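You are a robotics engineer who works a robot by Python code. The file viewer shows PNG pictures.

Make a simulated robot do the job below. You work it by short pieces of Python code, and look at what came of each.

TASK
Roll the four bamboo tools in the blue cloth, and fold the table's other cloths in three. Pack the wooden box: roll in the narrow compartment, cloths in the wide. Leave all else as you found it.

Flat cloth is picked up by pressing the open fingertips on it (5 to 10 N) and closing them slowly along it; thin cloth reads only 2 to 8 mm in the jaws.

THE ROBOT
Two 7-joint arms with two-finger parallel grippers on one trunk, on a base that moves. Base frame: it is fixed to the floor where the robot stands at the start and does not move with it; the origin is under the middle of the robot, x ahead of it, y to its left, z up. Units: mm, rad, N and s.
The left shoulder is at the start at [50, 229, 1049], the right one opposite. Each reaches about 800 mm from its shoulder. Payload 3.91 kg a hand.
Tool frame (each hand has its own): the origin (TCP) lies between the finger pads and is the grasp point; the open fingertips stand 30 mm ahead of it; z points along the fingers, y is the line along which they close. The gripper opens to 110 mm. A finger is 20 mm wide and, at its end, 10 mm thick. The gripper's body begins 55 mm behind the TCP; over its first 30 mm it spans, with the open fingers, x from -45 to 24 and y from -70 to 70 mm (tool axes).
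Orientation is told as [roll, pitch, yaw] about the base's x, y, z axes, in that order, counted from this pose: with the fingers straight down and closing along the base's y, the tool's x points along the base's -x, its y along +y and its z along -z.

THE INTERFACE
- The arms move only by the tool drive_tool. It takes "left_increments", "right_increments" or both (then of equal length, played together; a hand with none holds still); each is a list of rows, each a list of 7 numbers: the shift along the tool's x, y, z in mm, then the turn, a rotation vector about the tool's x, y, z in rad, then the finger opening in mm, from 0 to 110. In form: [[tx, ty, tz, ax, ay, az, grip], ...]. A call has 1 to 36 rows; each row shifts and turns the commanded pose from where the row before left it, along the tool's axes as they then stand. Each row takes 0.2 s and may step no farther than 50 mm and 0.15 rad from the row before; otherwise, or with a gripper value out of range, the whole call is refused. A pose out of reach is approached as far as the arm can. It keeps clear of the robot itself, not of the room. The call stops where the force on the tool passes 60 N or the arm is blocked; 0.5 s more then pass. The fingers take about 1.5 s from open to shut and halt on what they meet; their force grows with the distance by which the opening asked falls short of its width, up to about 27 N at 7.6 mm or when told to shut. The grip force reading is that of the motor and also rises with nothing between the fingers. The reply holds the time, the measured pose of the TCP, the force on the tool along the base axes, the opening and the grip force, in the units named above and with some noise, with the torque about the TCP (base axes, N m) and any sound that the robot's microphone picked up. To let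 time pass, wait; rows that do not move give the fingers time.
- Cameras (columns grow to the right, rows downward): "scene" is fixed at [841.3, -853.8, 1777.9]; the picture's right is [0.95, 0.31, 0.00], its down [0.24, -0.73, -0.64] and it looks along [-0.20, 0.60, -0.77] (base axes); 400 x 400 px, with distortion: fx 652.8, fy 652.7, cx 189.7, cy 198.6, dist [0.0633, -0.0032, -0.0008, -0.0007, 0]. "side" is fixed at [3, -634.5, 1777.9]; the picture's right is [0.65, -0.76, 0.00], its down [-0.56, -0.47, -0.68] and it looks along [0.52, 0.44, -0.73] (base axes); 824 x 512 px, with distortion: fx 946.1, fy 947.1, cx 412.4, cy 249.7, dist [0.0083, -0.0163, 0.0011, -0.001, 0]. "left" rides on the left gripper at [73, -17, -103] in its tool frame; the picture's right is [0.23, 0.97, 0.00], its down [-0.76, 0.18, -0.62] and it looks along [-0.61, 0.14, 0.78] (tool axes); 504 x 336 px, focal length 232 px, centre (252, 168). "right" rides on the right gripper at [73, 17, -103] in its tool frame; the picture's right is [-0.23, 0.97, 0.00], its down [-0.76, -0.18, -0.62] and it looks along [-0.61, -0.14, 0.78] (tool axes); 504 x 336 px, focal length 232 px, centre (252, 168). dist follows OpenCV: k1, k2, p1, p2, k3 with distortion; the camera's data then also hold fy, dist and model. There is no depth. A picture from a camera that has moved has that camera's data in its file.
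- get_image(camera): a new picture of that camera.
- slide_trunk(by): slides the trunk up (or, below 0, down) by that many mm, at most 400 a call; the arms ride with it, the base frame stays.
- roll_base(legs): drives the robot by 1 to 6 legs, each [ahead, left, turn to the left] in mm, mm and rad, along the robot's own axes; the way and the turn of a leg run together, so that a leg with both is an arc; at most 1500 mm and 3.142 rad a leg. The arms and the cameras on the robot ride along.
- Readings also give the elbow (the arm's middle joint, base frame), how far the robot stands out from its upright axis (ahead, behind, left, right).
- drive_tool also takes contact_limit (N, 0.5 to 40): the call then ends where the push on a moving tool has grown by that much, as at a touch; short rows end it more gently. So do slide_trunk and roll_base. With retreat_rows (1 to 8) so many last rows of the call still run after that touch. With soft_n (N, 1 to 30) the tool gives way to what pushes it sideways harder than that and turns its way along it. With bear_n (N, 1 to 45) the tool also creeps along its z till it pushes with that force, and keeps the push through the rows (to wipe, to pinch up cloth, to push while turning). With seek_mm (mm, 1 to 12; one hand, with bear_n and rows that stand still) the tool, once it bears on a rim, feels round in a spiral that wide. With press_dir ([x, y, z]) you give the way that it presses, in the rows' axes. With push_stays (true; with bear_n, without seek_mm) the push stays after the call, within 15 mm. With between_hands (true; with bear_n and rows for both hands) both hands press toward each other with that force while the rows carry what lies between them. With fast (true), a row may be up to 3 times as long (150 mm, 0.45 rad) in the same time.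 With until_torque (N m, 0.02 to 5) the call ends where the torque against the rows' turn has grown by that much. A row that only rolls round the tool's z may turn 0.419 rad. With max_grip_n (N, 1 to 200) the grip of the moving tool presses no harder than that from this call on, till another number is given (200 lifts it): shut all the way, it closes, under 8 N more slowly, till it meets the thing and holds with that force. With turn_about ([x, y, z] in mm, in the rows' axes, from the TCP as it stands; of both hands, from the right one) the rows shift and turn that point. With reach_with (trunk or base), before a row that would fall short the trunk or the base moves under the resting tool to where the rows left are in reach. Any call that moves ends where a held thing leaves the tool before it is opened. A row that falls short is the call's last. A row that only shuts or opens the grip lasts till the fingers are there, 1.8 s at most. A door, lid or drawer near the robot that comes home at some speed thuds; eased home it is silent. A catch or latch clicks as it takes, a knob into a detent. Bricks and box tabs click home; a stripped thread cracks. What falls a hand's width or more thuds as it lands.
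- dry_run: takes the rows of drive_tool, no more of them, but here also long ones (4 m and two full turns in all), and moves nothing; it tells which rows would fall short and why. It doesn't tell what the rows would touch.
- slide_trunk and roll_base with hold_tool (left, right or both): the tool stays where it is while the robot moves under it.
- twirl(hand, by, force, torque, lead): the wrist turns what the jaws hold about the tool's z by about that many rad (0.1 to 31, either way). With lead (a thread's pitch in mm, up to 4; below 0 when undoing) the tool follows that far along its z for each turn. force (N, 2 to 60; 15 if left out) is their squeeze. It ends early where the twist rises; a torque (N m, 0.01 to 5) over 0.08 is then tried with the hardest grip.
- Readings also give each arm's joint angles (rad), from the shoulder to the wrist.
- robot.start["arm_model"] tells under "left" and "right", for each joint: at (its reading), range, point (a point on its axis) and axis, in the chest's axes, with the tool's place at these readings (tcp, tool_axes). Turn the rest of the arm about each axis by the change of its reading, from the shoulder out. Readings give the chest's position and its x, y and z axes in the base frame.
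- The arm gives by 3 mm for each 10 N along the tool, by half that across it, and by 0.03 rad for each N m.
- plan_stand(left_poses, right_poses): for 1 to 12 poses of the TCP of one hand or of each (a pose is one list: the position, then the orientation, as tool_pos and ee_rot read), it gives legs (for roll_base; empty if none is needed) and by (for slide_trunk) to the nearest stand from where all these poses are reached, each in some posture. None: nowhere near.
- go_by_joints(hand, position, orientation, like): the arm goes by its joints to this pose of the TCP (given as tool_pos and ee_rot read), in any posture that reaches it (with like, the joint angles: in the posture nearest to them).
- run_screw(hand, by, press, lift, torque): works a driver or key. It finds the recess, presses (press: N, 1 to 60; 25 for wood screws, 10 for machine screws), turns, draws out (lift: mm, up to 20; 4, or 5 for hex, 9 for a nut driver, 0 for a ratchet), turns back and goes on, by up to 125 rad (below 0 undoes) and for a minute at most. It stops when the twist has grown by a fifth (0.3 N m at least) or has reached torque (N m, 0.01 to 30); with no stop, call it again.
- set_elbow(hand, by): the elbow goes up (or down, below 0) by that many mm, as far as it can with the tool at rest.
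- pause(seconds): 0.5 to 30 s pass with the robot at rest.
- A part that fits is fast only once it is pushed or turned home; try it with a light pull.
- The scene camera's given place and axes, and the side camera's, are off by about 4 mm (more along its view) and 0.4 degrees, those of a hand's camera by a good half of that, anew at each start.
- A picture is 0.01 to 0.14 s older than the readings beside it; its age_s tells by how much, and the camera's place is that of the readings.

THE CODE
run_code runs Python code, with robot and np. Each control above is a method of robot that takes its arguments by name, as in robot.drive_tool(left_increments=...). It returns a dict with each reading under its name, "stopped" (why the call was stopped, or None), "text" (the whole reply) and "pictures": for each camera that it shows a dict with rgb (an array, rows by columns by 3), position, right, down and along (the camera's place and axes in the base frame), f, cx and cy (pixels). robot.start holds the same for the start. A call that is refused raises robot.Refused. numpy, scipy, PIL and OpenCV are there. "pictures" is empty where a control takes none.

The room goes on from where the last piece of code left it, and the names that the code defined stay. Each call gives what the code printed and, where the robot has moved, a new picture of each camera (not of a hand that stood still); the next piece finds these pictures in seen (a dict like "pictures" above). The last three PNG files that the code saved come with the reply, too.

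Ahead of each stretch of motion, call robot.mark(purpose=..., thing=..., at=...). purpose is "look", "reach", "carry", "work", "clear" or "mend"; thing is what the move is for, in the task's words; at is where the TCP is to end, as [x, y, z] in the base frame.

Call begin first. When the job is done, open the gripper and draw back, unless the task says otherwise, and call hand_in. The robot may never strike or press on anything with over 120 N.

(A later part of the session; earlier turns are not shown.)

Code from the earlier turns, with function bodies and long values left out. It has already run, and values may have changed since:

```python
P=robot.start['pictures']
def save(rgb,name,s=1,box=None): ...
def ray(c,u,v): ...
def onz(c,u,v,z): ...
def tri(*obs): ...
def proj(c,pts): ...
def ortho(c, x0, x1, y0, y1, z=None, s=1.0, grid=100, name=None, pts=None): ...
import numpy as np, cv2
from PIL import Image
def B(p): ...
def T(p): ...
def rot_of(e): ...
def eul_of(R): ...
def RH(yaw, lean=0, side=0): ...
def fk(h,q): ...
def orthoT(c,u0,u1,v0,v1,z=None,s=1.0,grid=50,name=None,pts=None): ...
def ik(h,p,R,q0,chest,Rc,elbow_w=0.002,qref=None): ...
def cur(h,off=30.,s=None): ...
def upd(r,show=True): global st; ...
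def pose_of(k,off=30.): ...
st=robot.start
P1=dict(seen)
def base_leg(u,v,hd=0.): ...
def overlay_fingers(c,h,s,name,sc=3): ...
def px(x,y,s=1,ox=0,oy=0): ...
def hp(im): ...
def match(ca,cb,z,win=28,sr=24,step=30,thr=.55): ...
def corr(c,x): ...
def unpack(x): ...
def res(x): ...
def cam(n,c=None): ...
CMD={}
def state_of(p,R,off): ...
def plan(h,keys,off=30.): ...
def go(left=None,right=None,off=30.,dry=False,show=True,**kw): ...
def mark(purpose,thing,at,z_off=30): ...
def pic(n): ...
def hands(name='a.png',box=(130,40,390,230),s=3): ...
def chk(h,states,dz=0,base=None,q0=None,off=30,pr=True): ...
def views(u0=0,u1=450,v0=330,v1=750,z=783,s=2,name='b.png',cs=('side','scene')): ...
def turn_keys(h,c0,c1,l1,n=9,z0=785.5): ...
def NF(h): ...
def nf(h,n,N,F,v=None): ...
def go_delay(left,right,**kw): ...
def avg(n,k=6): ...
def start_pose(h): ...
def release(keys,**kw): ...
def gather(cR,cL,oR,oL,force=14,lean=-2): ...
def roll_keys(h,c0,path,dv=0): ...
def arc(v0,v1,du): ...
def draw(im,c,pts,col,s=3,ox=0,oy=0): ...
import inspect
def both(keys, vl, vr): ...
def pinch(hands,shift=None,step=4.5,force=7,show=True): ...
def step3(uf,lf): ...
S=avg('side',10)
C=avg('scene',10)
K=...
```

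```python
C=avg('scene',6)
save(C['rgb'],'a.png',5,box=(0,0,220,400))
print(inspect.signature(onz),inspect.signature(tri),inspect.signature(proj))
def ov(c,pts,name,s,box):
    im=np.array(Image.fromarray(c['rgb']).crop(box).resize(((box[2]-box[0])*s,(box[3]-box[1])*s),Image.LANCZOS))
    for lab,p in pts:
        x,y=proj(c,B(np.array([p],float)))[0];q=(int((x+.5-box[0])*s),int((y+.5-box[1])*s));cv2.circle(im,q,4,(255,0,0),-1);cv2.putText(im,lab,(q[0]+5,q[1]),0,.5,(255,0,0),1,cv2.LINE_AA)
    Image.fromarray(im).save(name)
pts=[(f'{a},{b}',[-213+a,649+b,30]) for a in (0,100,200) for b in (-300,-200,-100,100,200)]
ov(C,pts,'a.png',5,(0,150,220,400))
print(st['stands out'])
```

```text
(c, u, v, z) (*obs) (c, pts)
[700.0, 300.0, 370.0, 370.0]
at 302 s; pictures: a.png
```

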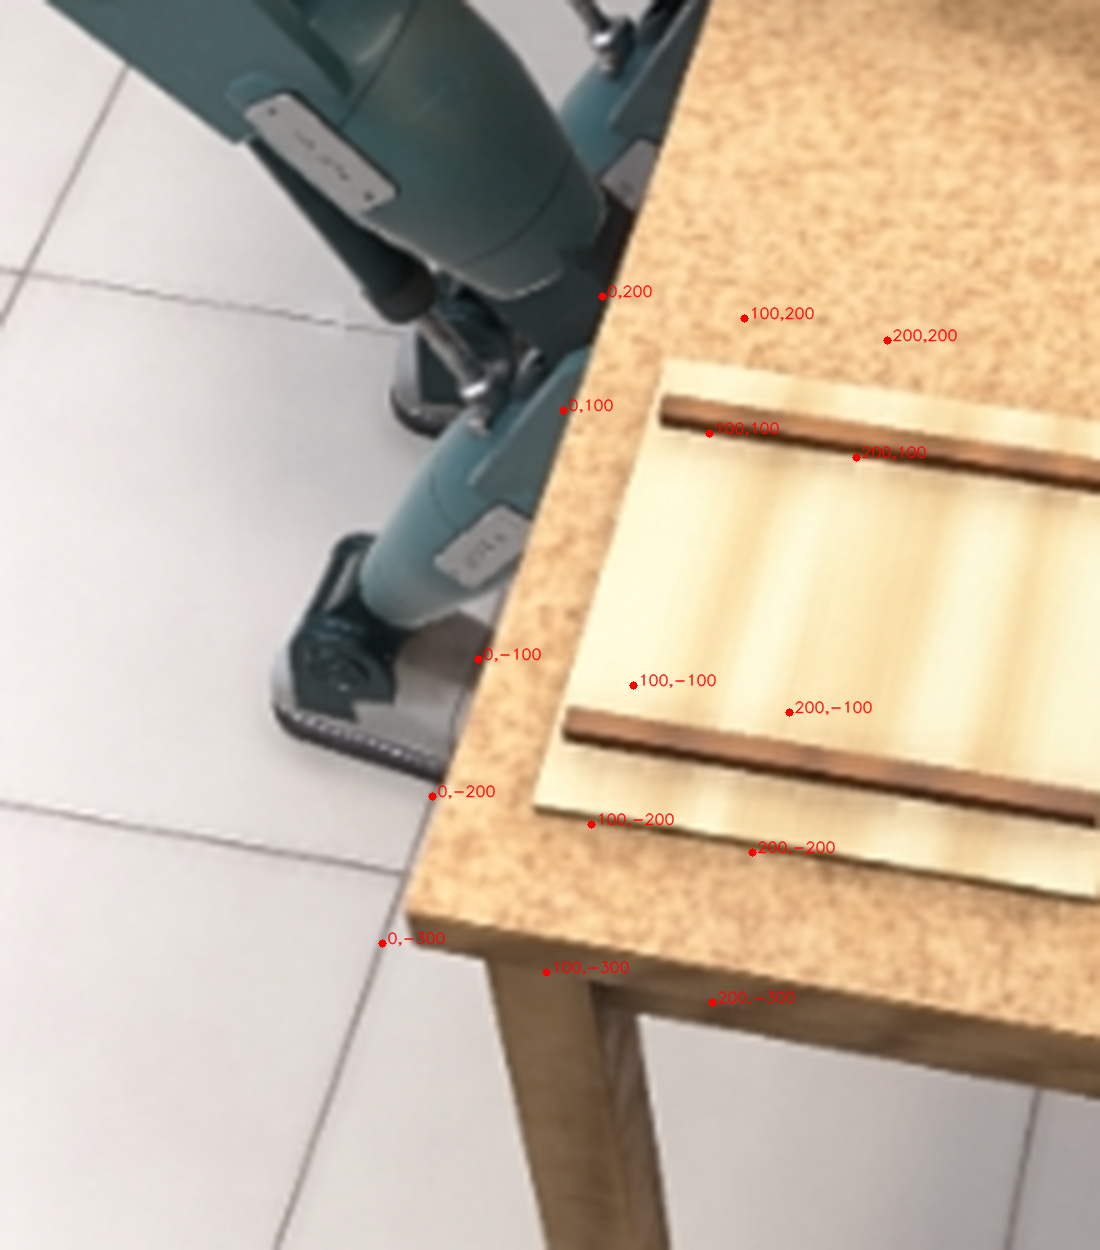

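```python
mark('reach','white cloth',[60,1030,965])
K=dict(left=[(4,[330,800,880,-72,-8,0],34),(10,[110,760,965,-5,-8,-8],34)],right=[(4,[310,530,875,90,-8,0],34),(10,[110,580,905,90,0,0],34)])
go(**K)
Sroll=avg('side',6)
upd(robot.roll_base(legs=[base_leg(-260,925,0)]));CMD.clear()
cl=avg('left',4);cr=avg('right',4)
save(cl['rgb'],'a.png',3,box=(0,0,504,260));save(cr['rgb'],'b.png',3,box=(0,0,504,260))
orthoT(Sroll,280,500,440,880,z=800,s=3,grid=25,name='c.png')
```

```text
l tip [110.  760.4 964.9  -5.2  -8.2  -8.2  34. ] F [-0.1 -0.2 -0.1] g 0.1 q [ 2.01  0.58 -1.7   2.29  1.8  -1.58  1.58] el [  85. 1028. 1217.]
r tip [109.6 580.3 905.2  89.8   0.   -0.   34.2] F [-0.6 -0.3 -1.1] g 0.1 q [ 1.92  0.48 -1.84  2.18  1.78 -1.31  0.06] el [ 107.  289. 1198.]
t 306.0 base [-213.  649.] -0.1 chest z 1104.3
STOPPED: stopped in leg 1: the robot was blocked (base on something outside, left, 0.04 m up); the commanded pose is now the measured one
l tip [  64.5 1026.4  964.7   -5.1   -8.1   -8.1   34. ] F [-0.4  0.3 -0.2] g 0.0 q [ 2.01  0.58 -1.7   2.28  1.8  -1.58  1.58] el [  38. 1293. 1217.]
r tip [ 65.1 846.3 904.9  90.   -0.    0.1  34.2] F [-0.4 -0.3 -0.5] g 0.0 q [ 1.92  0.48 -1.84  2.18  1.78 -1.31  0.06] el [  63.  554. 1198.]
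t 314.5 base [-259.  911.] 0.4 chest z 1104.5
  >> stops so far: 1
  >> stopped in leg 1: the robot was blocked (base on something outside, left, 0.04 m up); the commanded pose is now the measured one
at 314 s; pictures: scene, right, left, side, a.png, b.png, c.png
```

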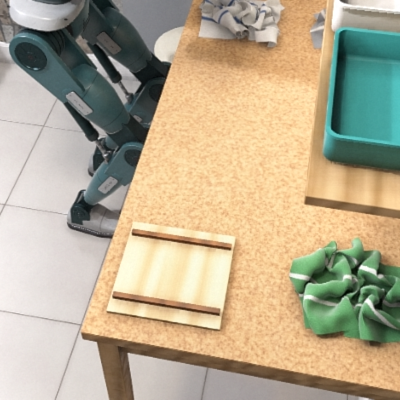

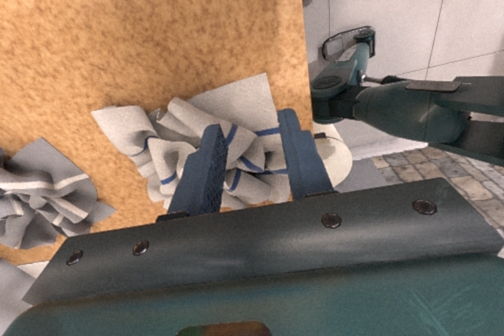

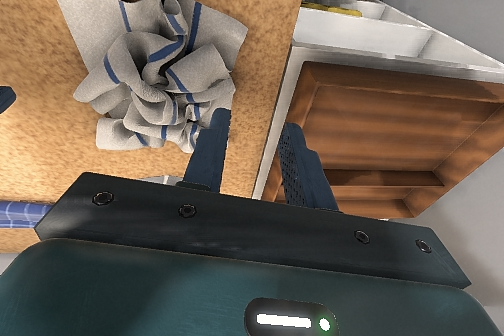

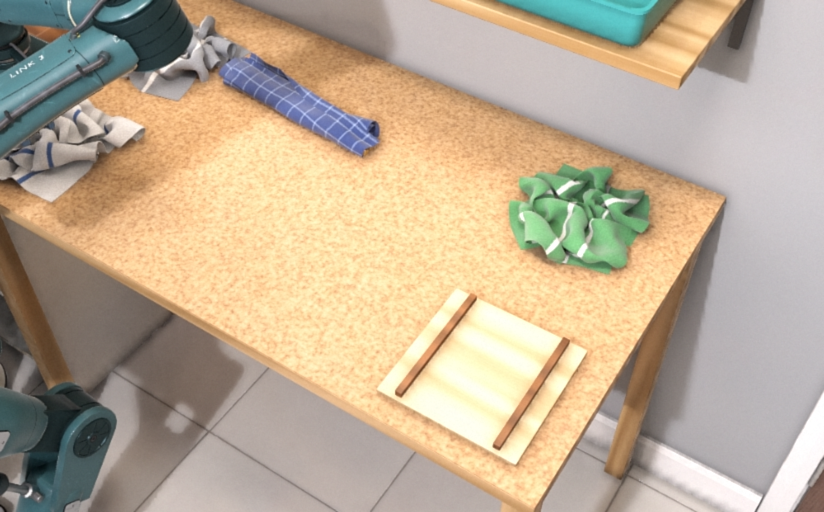

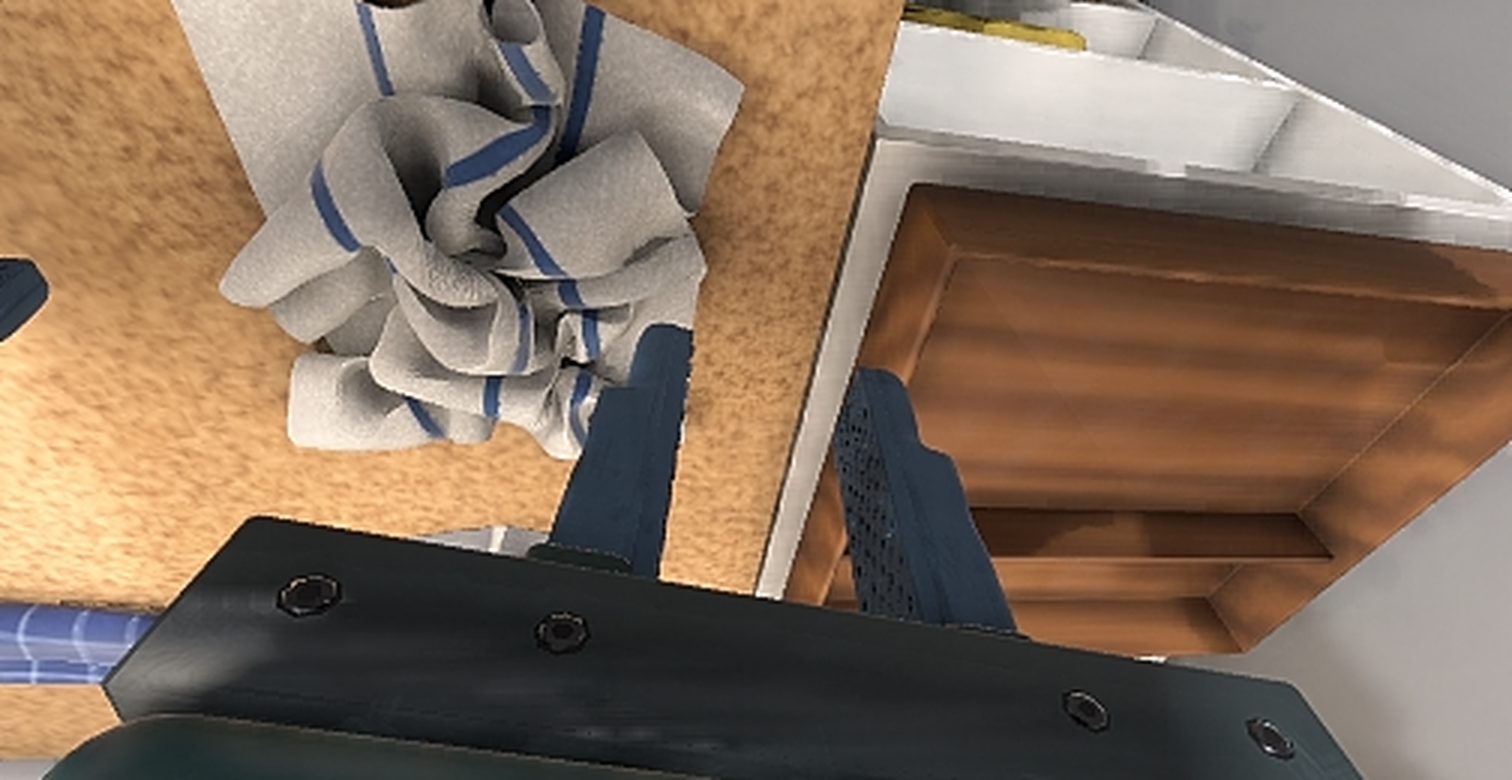

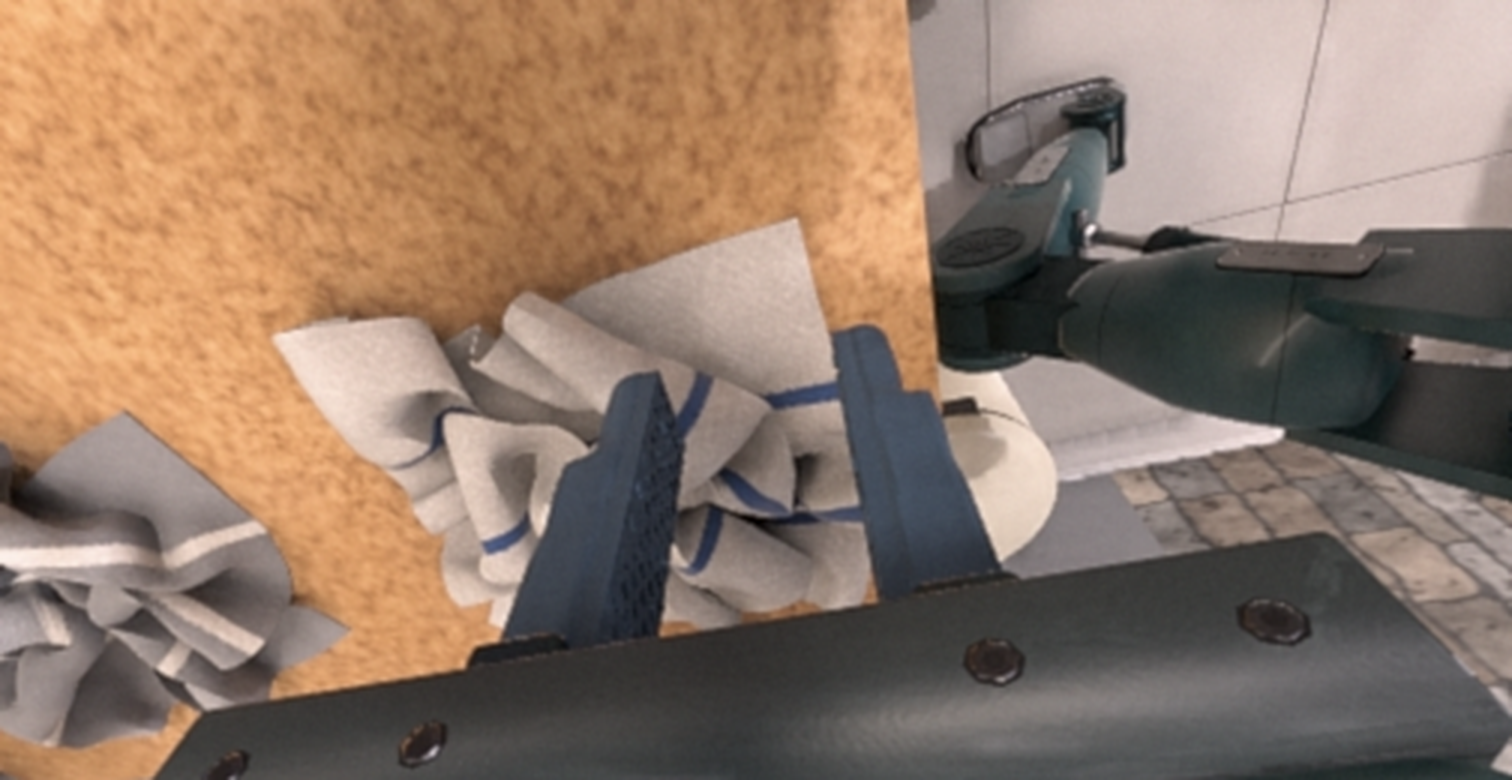

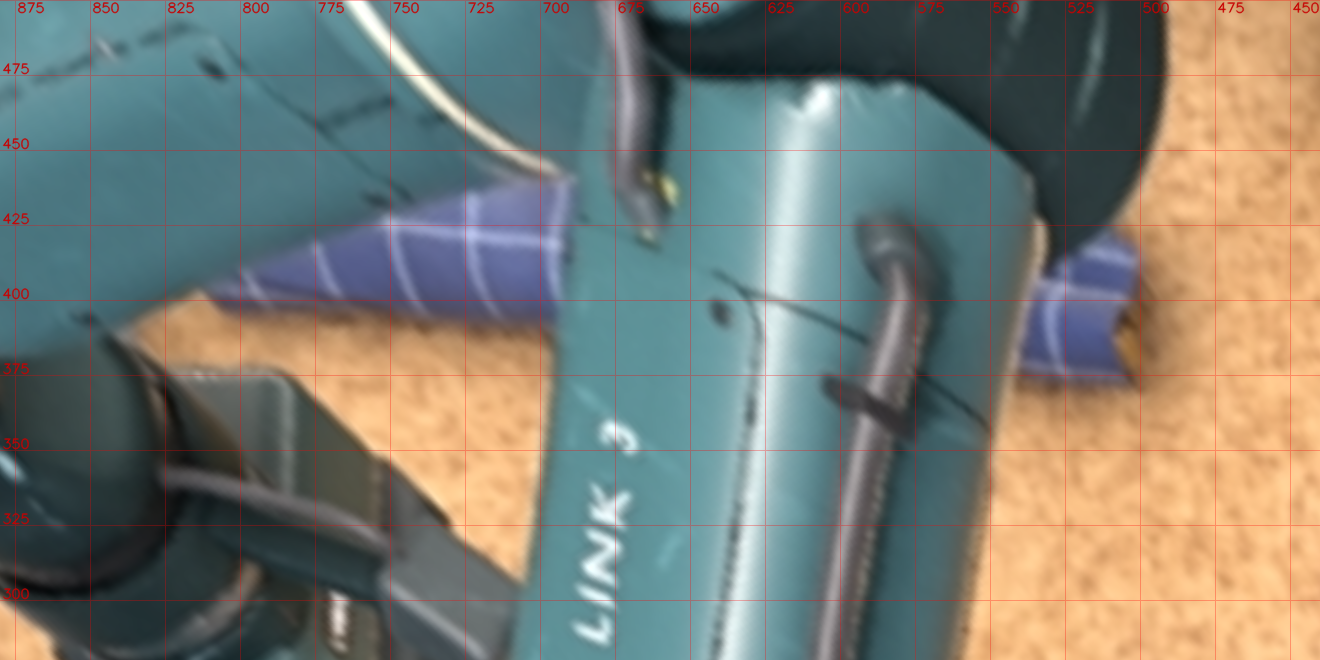

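```python
C=avg('scene',6)
def crop(rgb,box,s): return np.array(Image.fromarray(np.asarray(rgb).astype(np.uint8)).crop(box).resize(((box[2]-box[0])*s,(box[3]-box[1])*s),Image.LANCZOS))
Image.fromarray(np.hstack([crop(x,(100,0,220,160),5) for x in (P['scene']['rgb'],P1['scene']['rgb'],C['rgb'])])).save('a.png')
orthoT(cl,-20,480,1080,1560,z=840,s=2,grid=50,name='b.png')
orthoT(cl,-20,480,800,1560,z=785,s=2,grid=50,name='c.png')
```

```text
at 314 s; pictures: a.png, b.png, c.png
```

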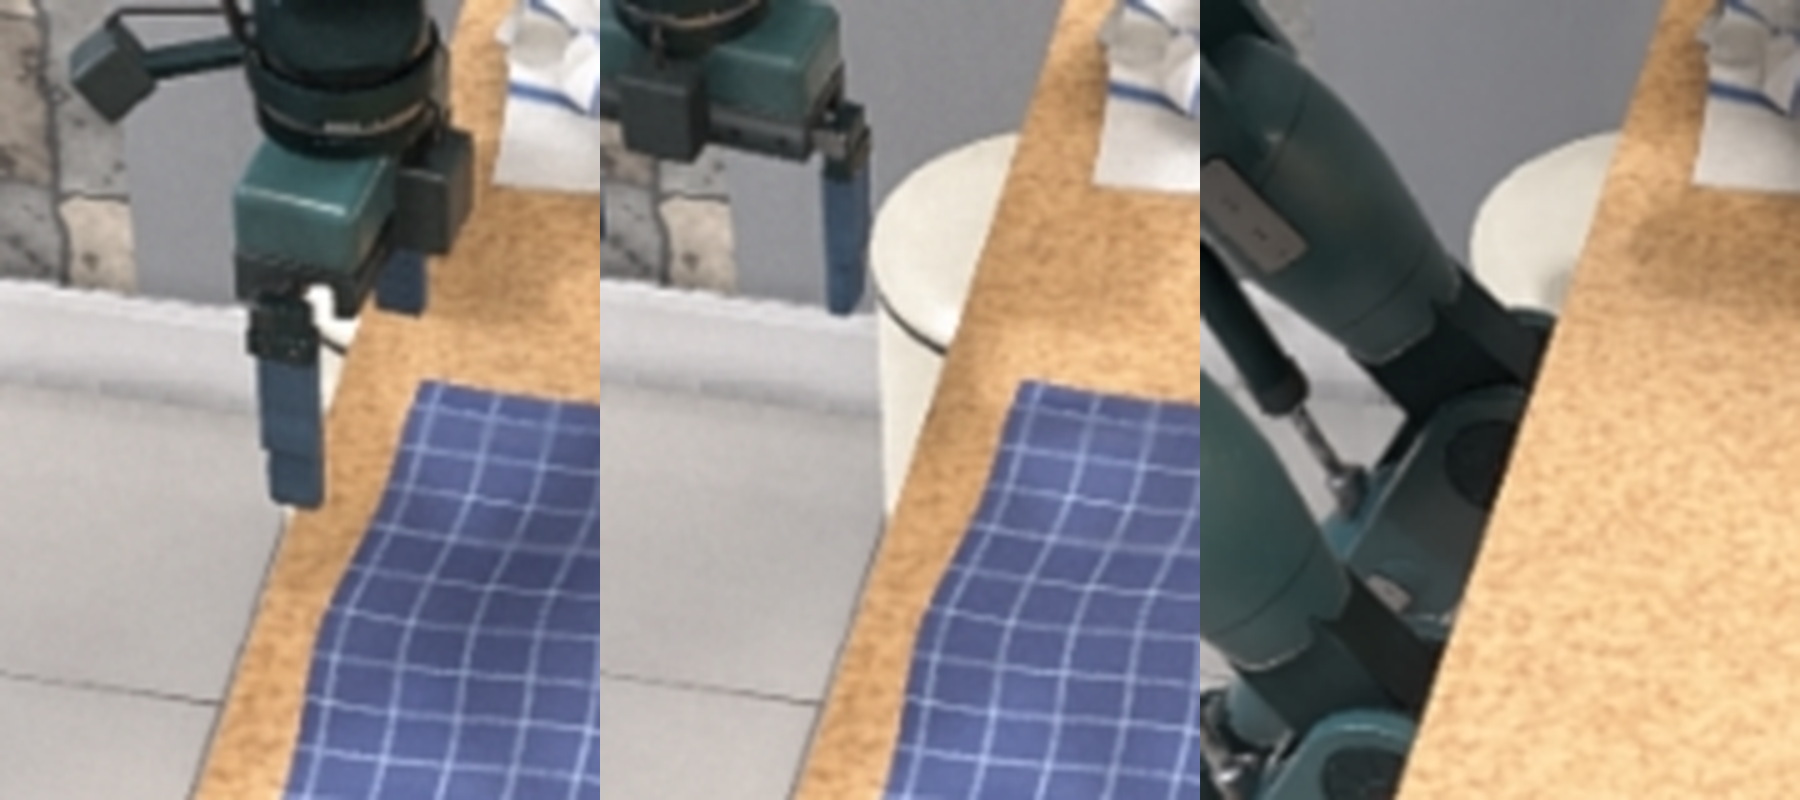

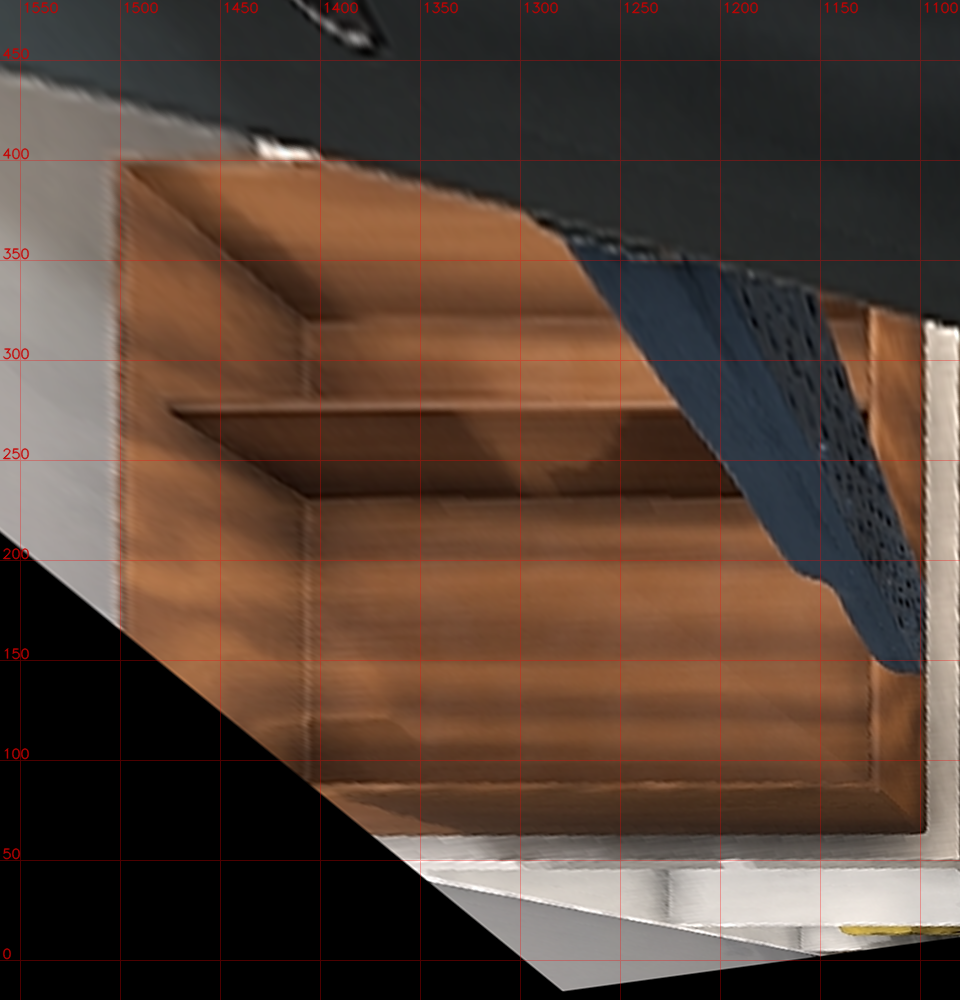

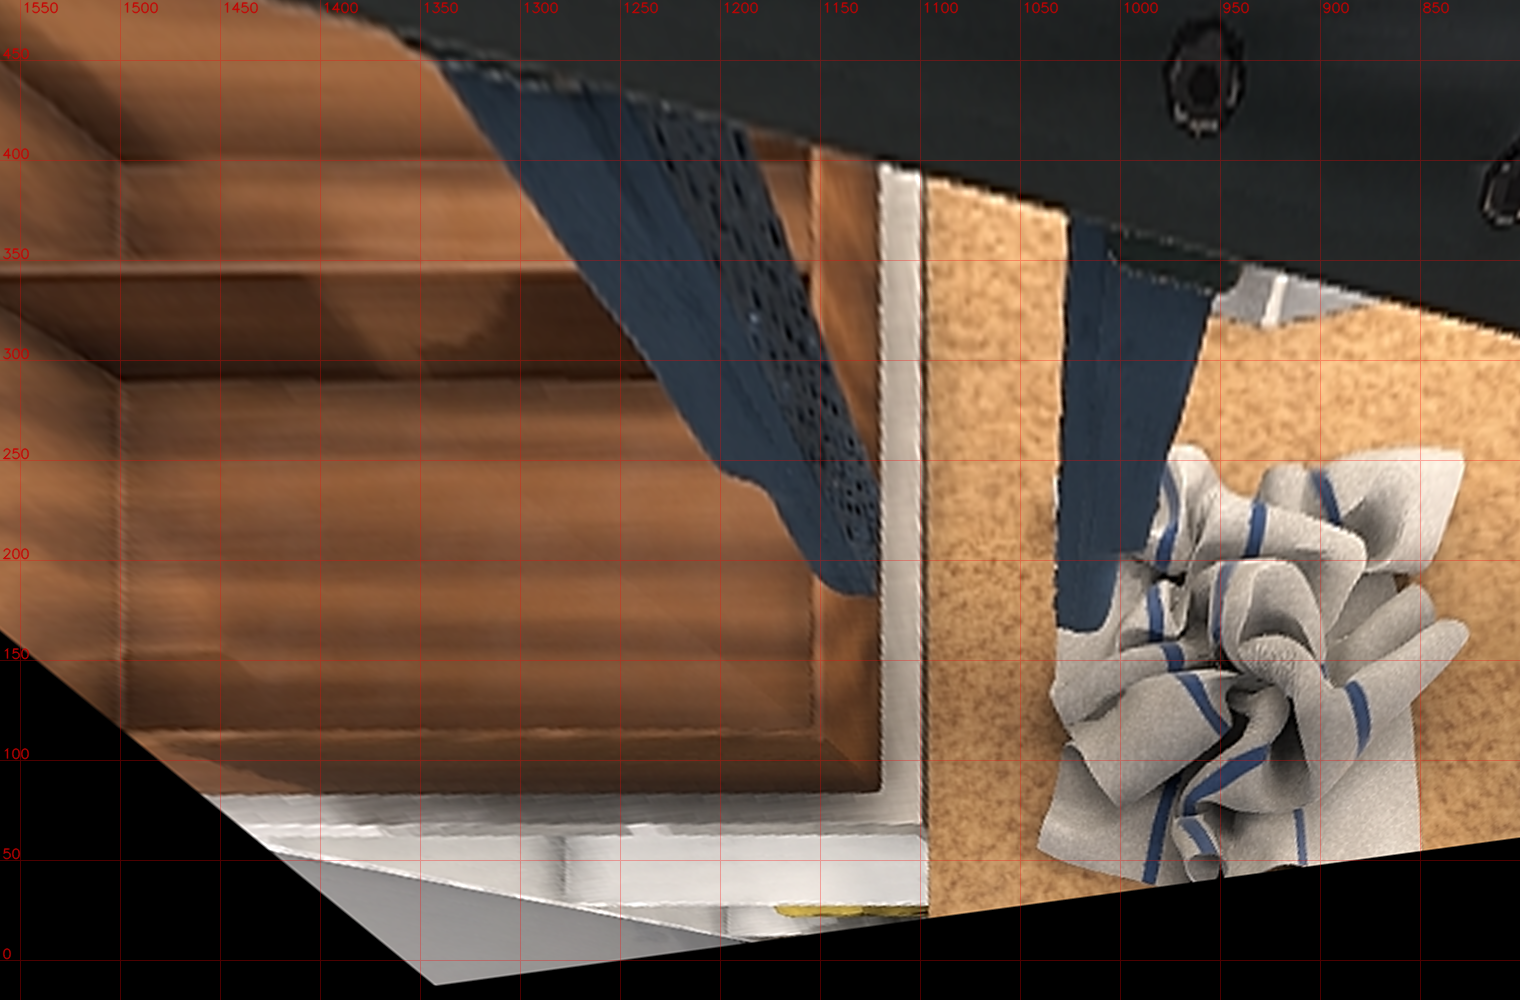

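```python
BOXPIC=cl;BINPIC=cr
mark('reach','white cloth',[60,867,805])
go(left=[(8,[60,1024,870,-75,-2,-2],28),(5,[58,1022,818,-105,0,0],28)],right=[(8,[62,862,850,90,0,0],30),(5,[60,867,808,90,0,0],30)])
hands('a.png',box=(100,0,420,230),s=3)
Image.fromarray(np.hstack([orthoT(pic('left'),0,160,940,1100,z=783,s=4,grid=25),orthoT(pic('right'),0,160,800,960,z=783,s=4,grid=25)])).save('c.png')
```

```text
l tip [  57.8 1022.1  817.7 -105.1   -0.2    0.2   28.1] F [-0.3  0.2  0. ] g 0.0 q [ 1.62  0.66 -1.88  2.26  1.41 -1.33 -0.22] el [  50. 1314. 1112.]
r tip [ 60.1 867.2 808.2  90.1   0.   -0.   31.3] F [-0.9 -0.3 -0.5] g 0.0 q [ 1.74  0.35 -2.    2.12  1.51 -1.17  0.18] el [  90.  592. 1146.]
t 318.7 base [-259.  911.] 0.4 chest z 1105.6
  >> stops so far: 1
at 319 s; pictures: scene, right, left, side, a.png, c.png
```

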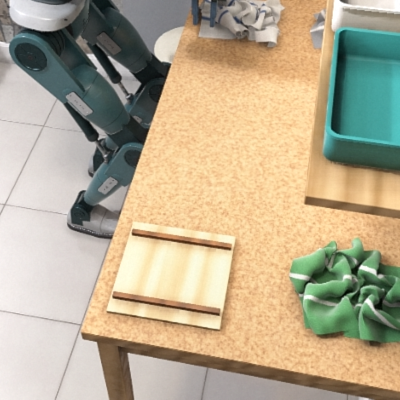

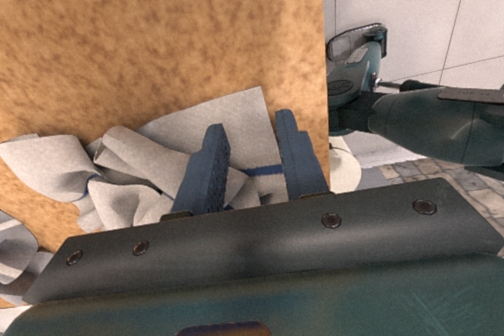

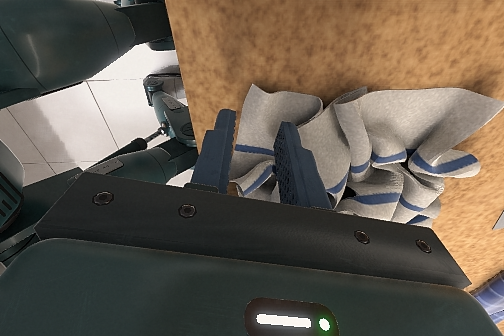

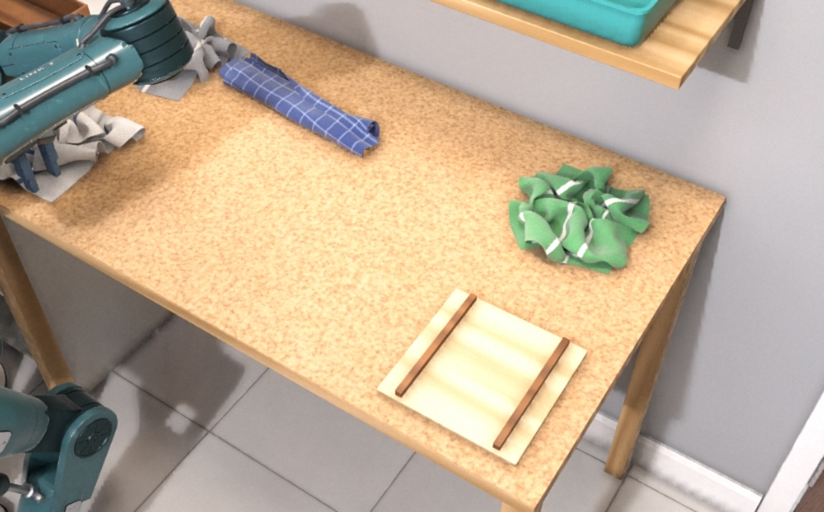

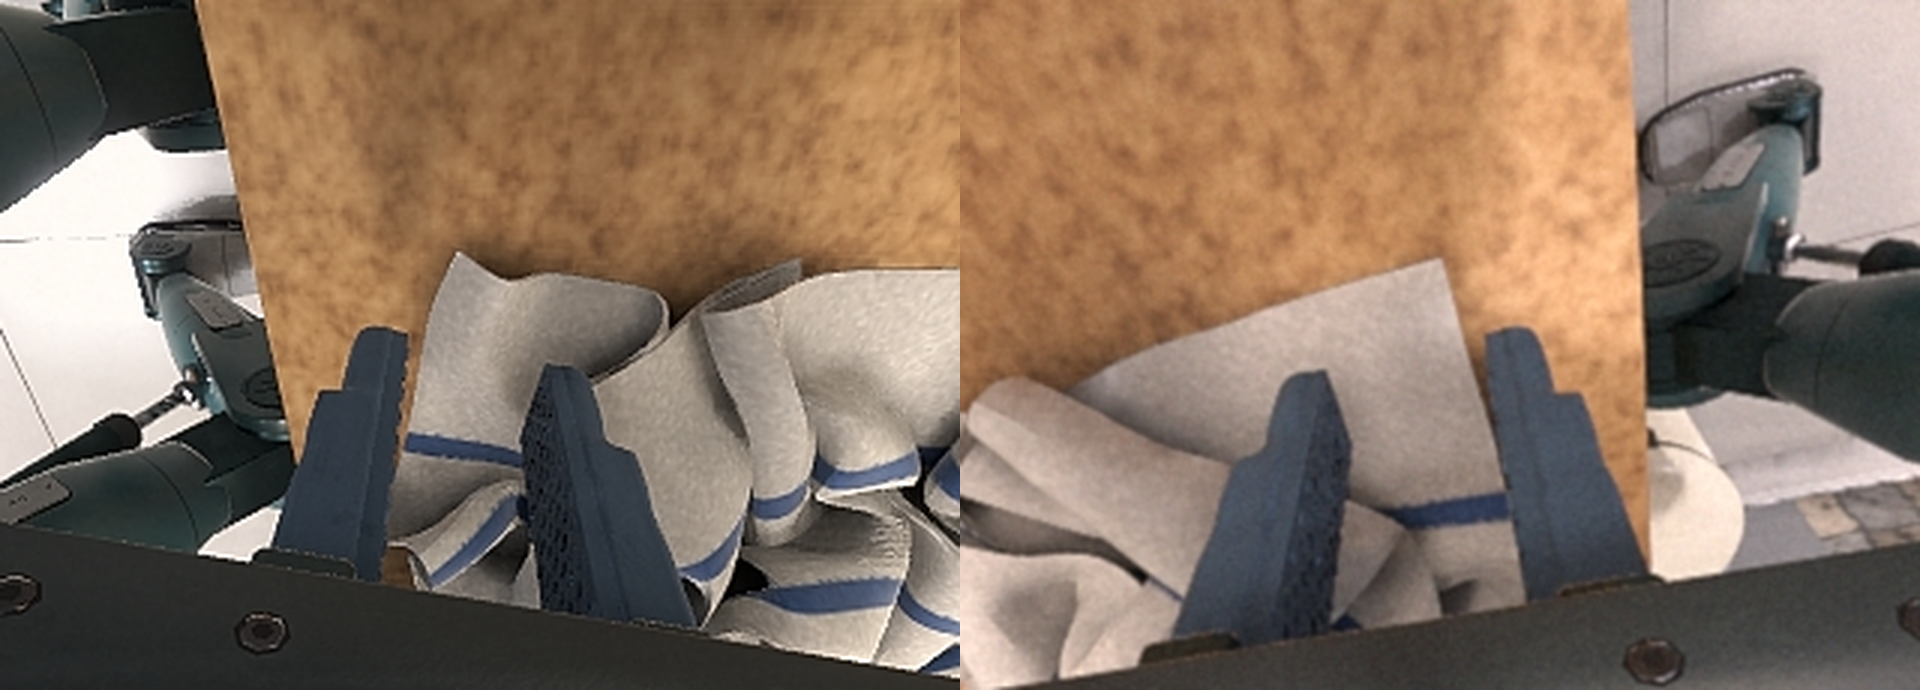

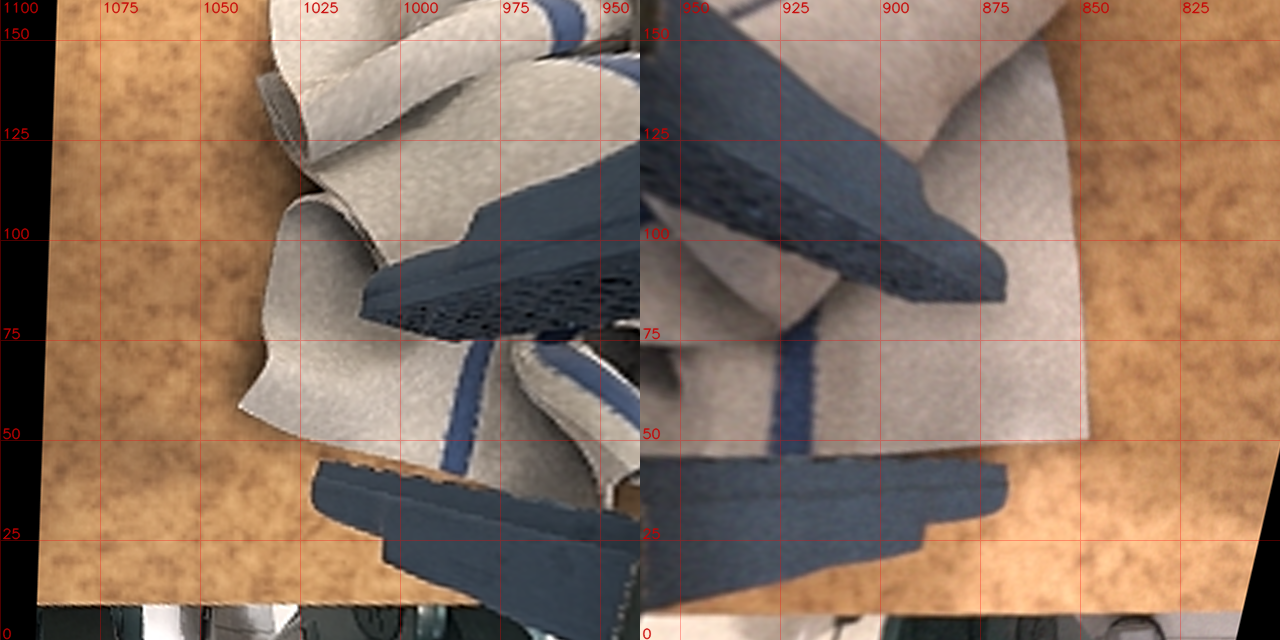

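```python
go(left=[(4,[58.5,1016,791,-105,0,0],27)],right=[(4,[57.5,866,791,90,0,0],27)],show=False)
hands('b.png')
go(left=[(1,[58.5,1016,786,-105,0,0],27),(2,None,27)],right=[(1,[57.5,866,786,90,0,0],27),(2,None,27)],bear_n=7,show=False)
pinch(['left','right'],shift={'left':(7,-2),'right':(7,0)})
hands('a.png')
```

```text
l tip [  65.4 1013.4  783.7 -105.     0.1    0.2    2.3] F [-0.7 -0.   7.7] g 27.1 q [ 1.56  0.61 -1.93  2.18  1.35 -1.27 -0.22] el [  58. 1300. 1095.]
r tip [ 63.6 866.1 782.6  90.1  -0.1   0.1   3.6] F [-3.1 -1.2  5.5] g 7.9 q [ 1.68  0.34 -2.04  2.08  1.45 -1.15  0.18] el [  92.  595. 1128.]
t 322.9 base [-259.  911.] 0.4 chest z 1104.6
  >> stops so far: 1
at 323 s; pictures: scene, right, left, side, b.png, a.png
```

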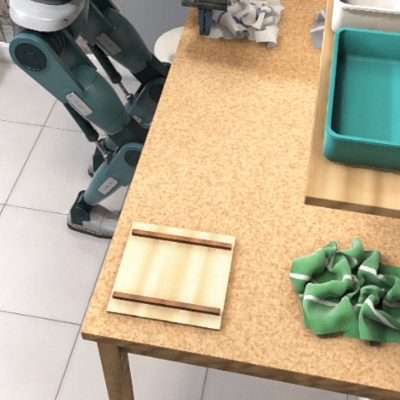

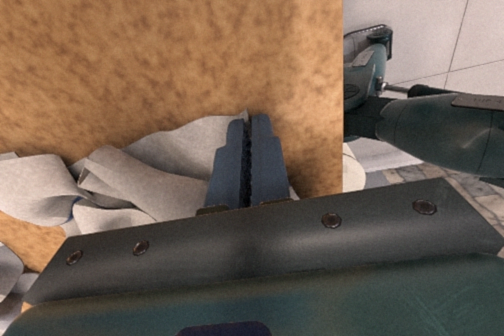

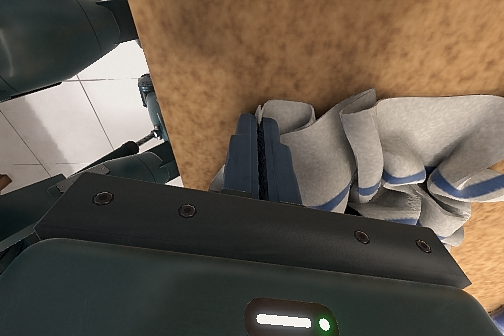

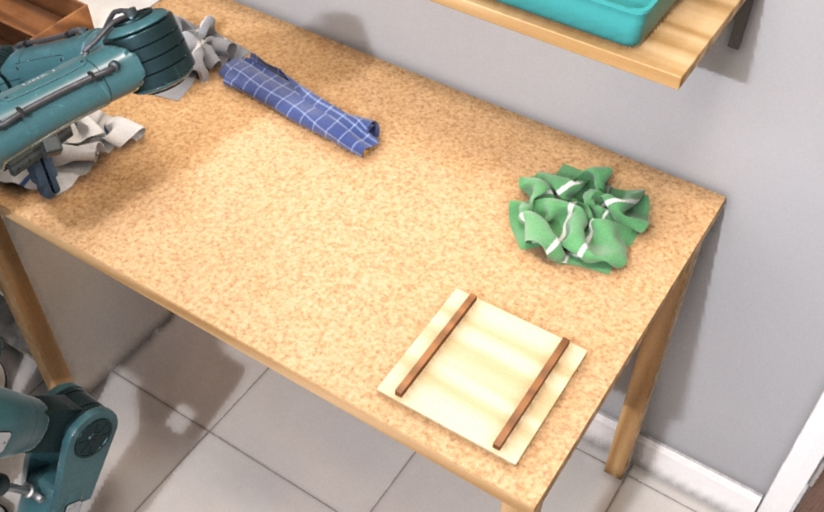

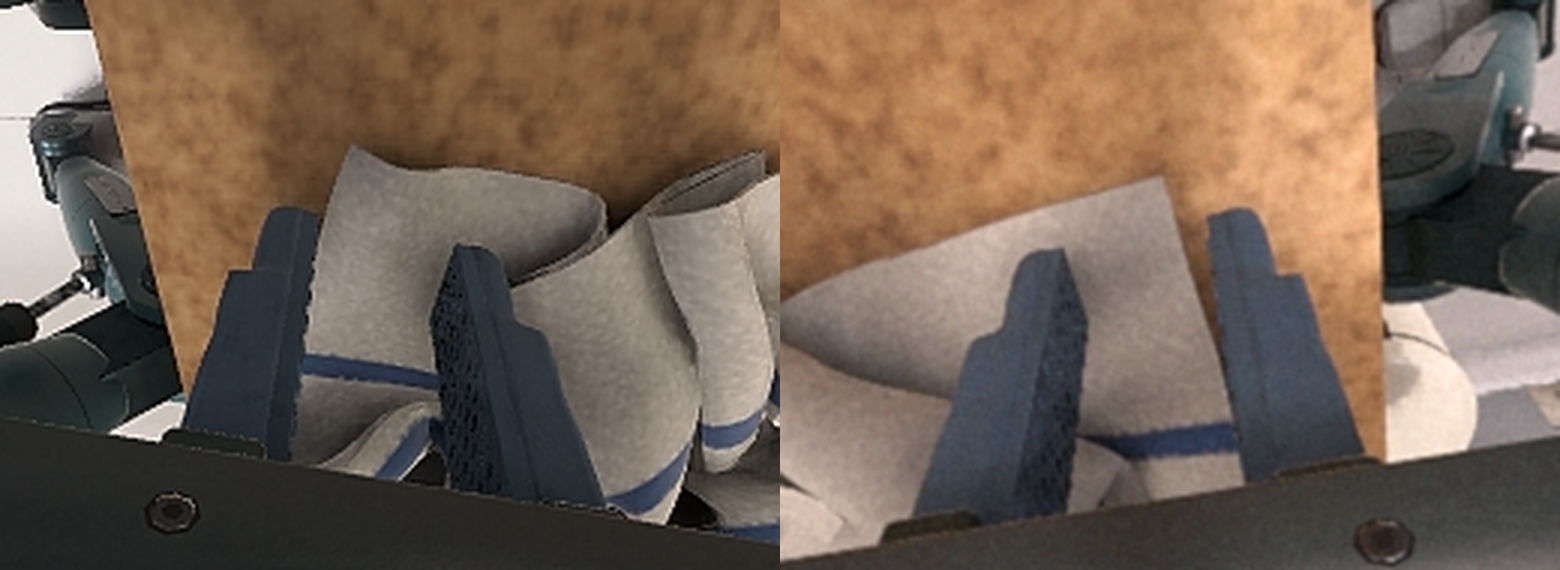

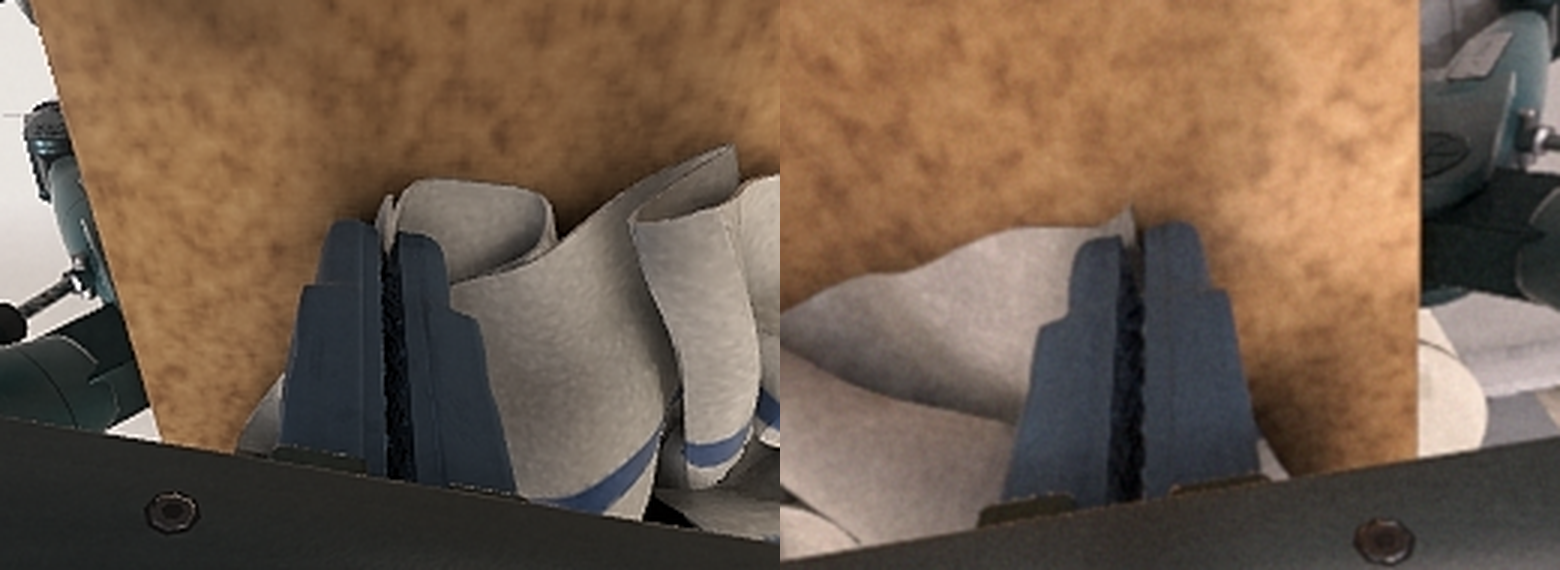

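```python
K=dict(left=[(1,None,0),(4,[70,1016,880,-97,0,0],0),(9,[45,1030,1140,-90,-6,0],0)],right=[(1,None,0),(4,[70,852,880,90,0,0],0),(9,[45,800,1140,90,-6,0],0)])
r=go(**K,dry=True)
if 'every row' in r['text']:
    mark('work','white cloth',[45,800,1140])
    go(**K)
    hands('a.png',box=(60,0,444,240),s=2)
```

```text
14 rows, max step 39.4 0.047
every row is in reach
l tip [  45.3 1029.1 1140.6  -89.9   -5.8   -0.3    2.3] F [-0.2  0.  -0.2] g 27.3 q [ 2.24  0.66 -1.37  2.01  2.23 -1.84 -0.08] el [  -7. 1313. 1266.]
r tip [  44.8  798.6 1140.    90.    -5.9   -0.     1.9] F [-0.7 -0.  -0.7] g 3.8 q [ 2.33  0.64 -1.48  2.01  2.26 -1.77 -0.11] el [ -17.  510. 1284.]
t 326.1 base [-259.  911.] 0.4 chest z 1104.6
  >> stops so far: 1
at 327 s; pictures: scene, right, left, side, a.png
```

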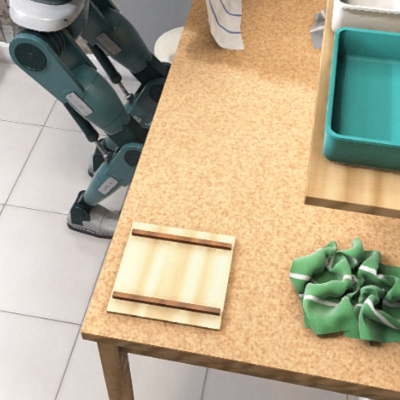

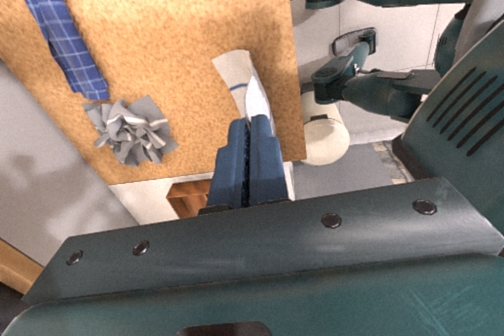

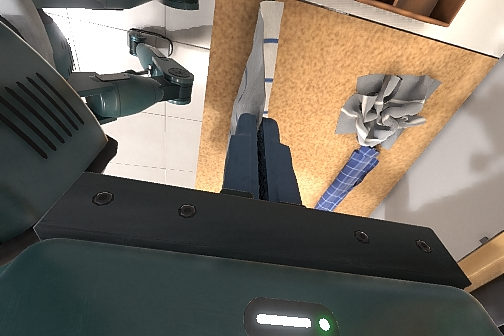

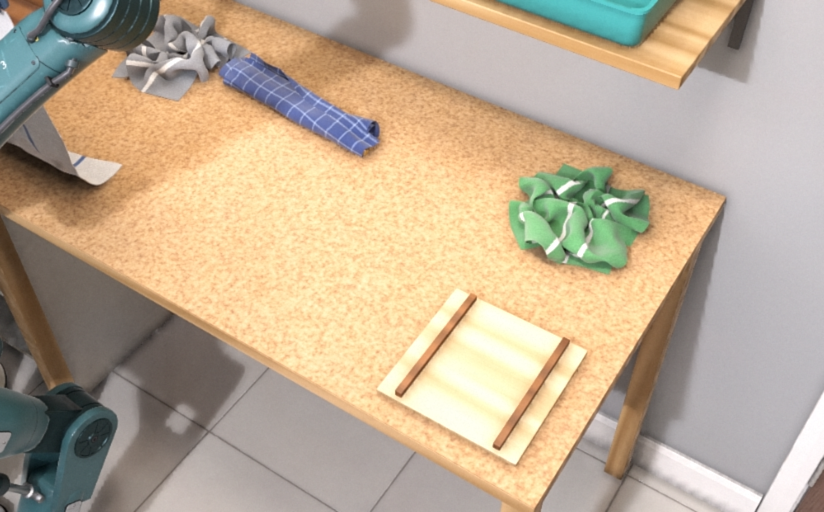

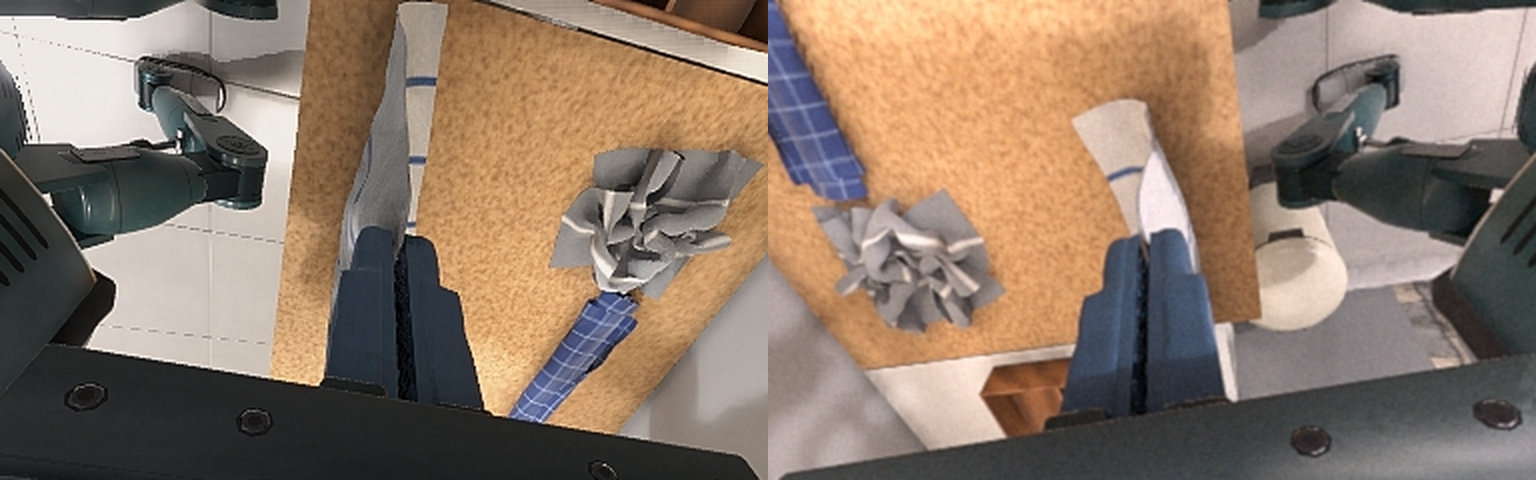

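```python
cl=avg('left',4);cr=avg('right',4);S=avg('side',4);C=avg('scene',4)
Image.fromarray(np.hstack([crop(cl['rgb'],(200,0,310,160),7),crop(cr['rgb'],(195,30,305,190),7)])).save('a.png')
Image.fromarray(np.hstack([crop(S['rgb'],(0,60,160,220),5),crop(C['rgb'],(180,0,260,80),10)])).save('b.png')
Image.fromarray(np.hstack([orthoT(cl,0,600,760,1140,z=783,s=2,grid=50),orthoT(cr,0,600,760,1140,z=783,s=2,grid=50)])).save('c.png')
GRAYL,GRAYR=cl,cr
```

```text
at 327 s; pictures: a.png, b.png, c.png
```

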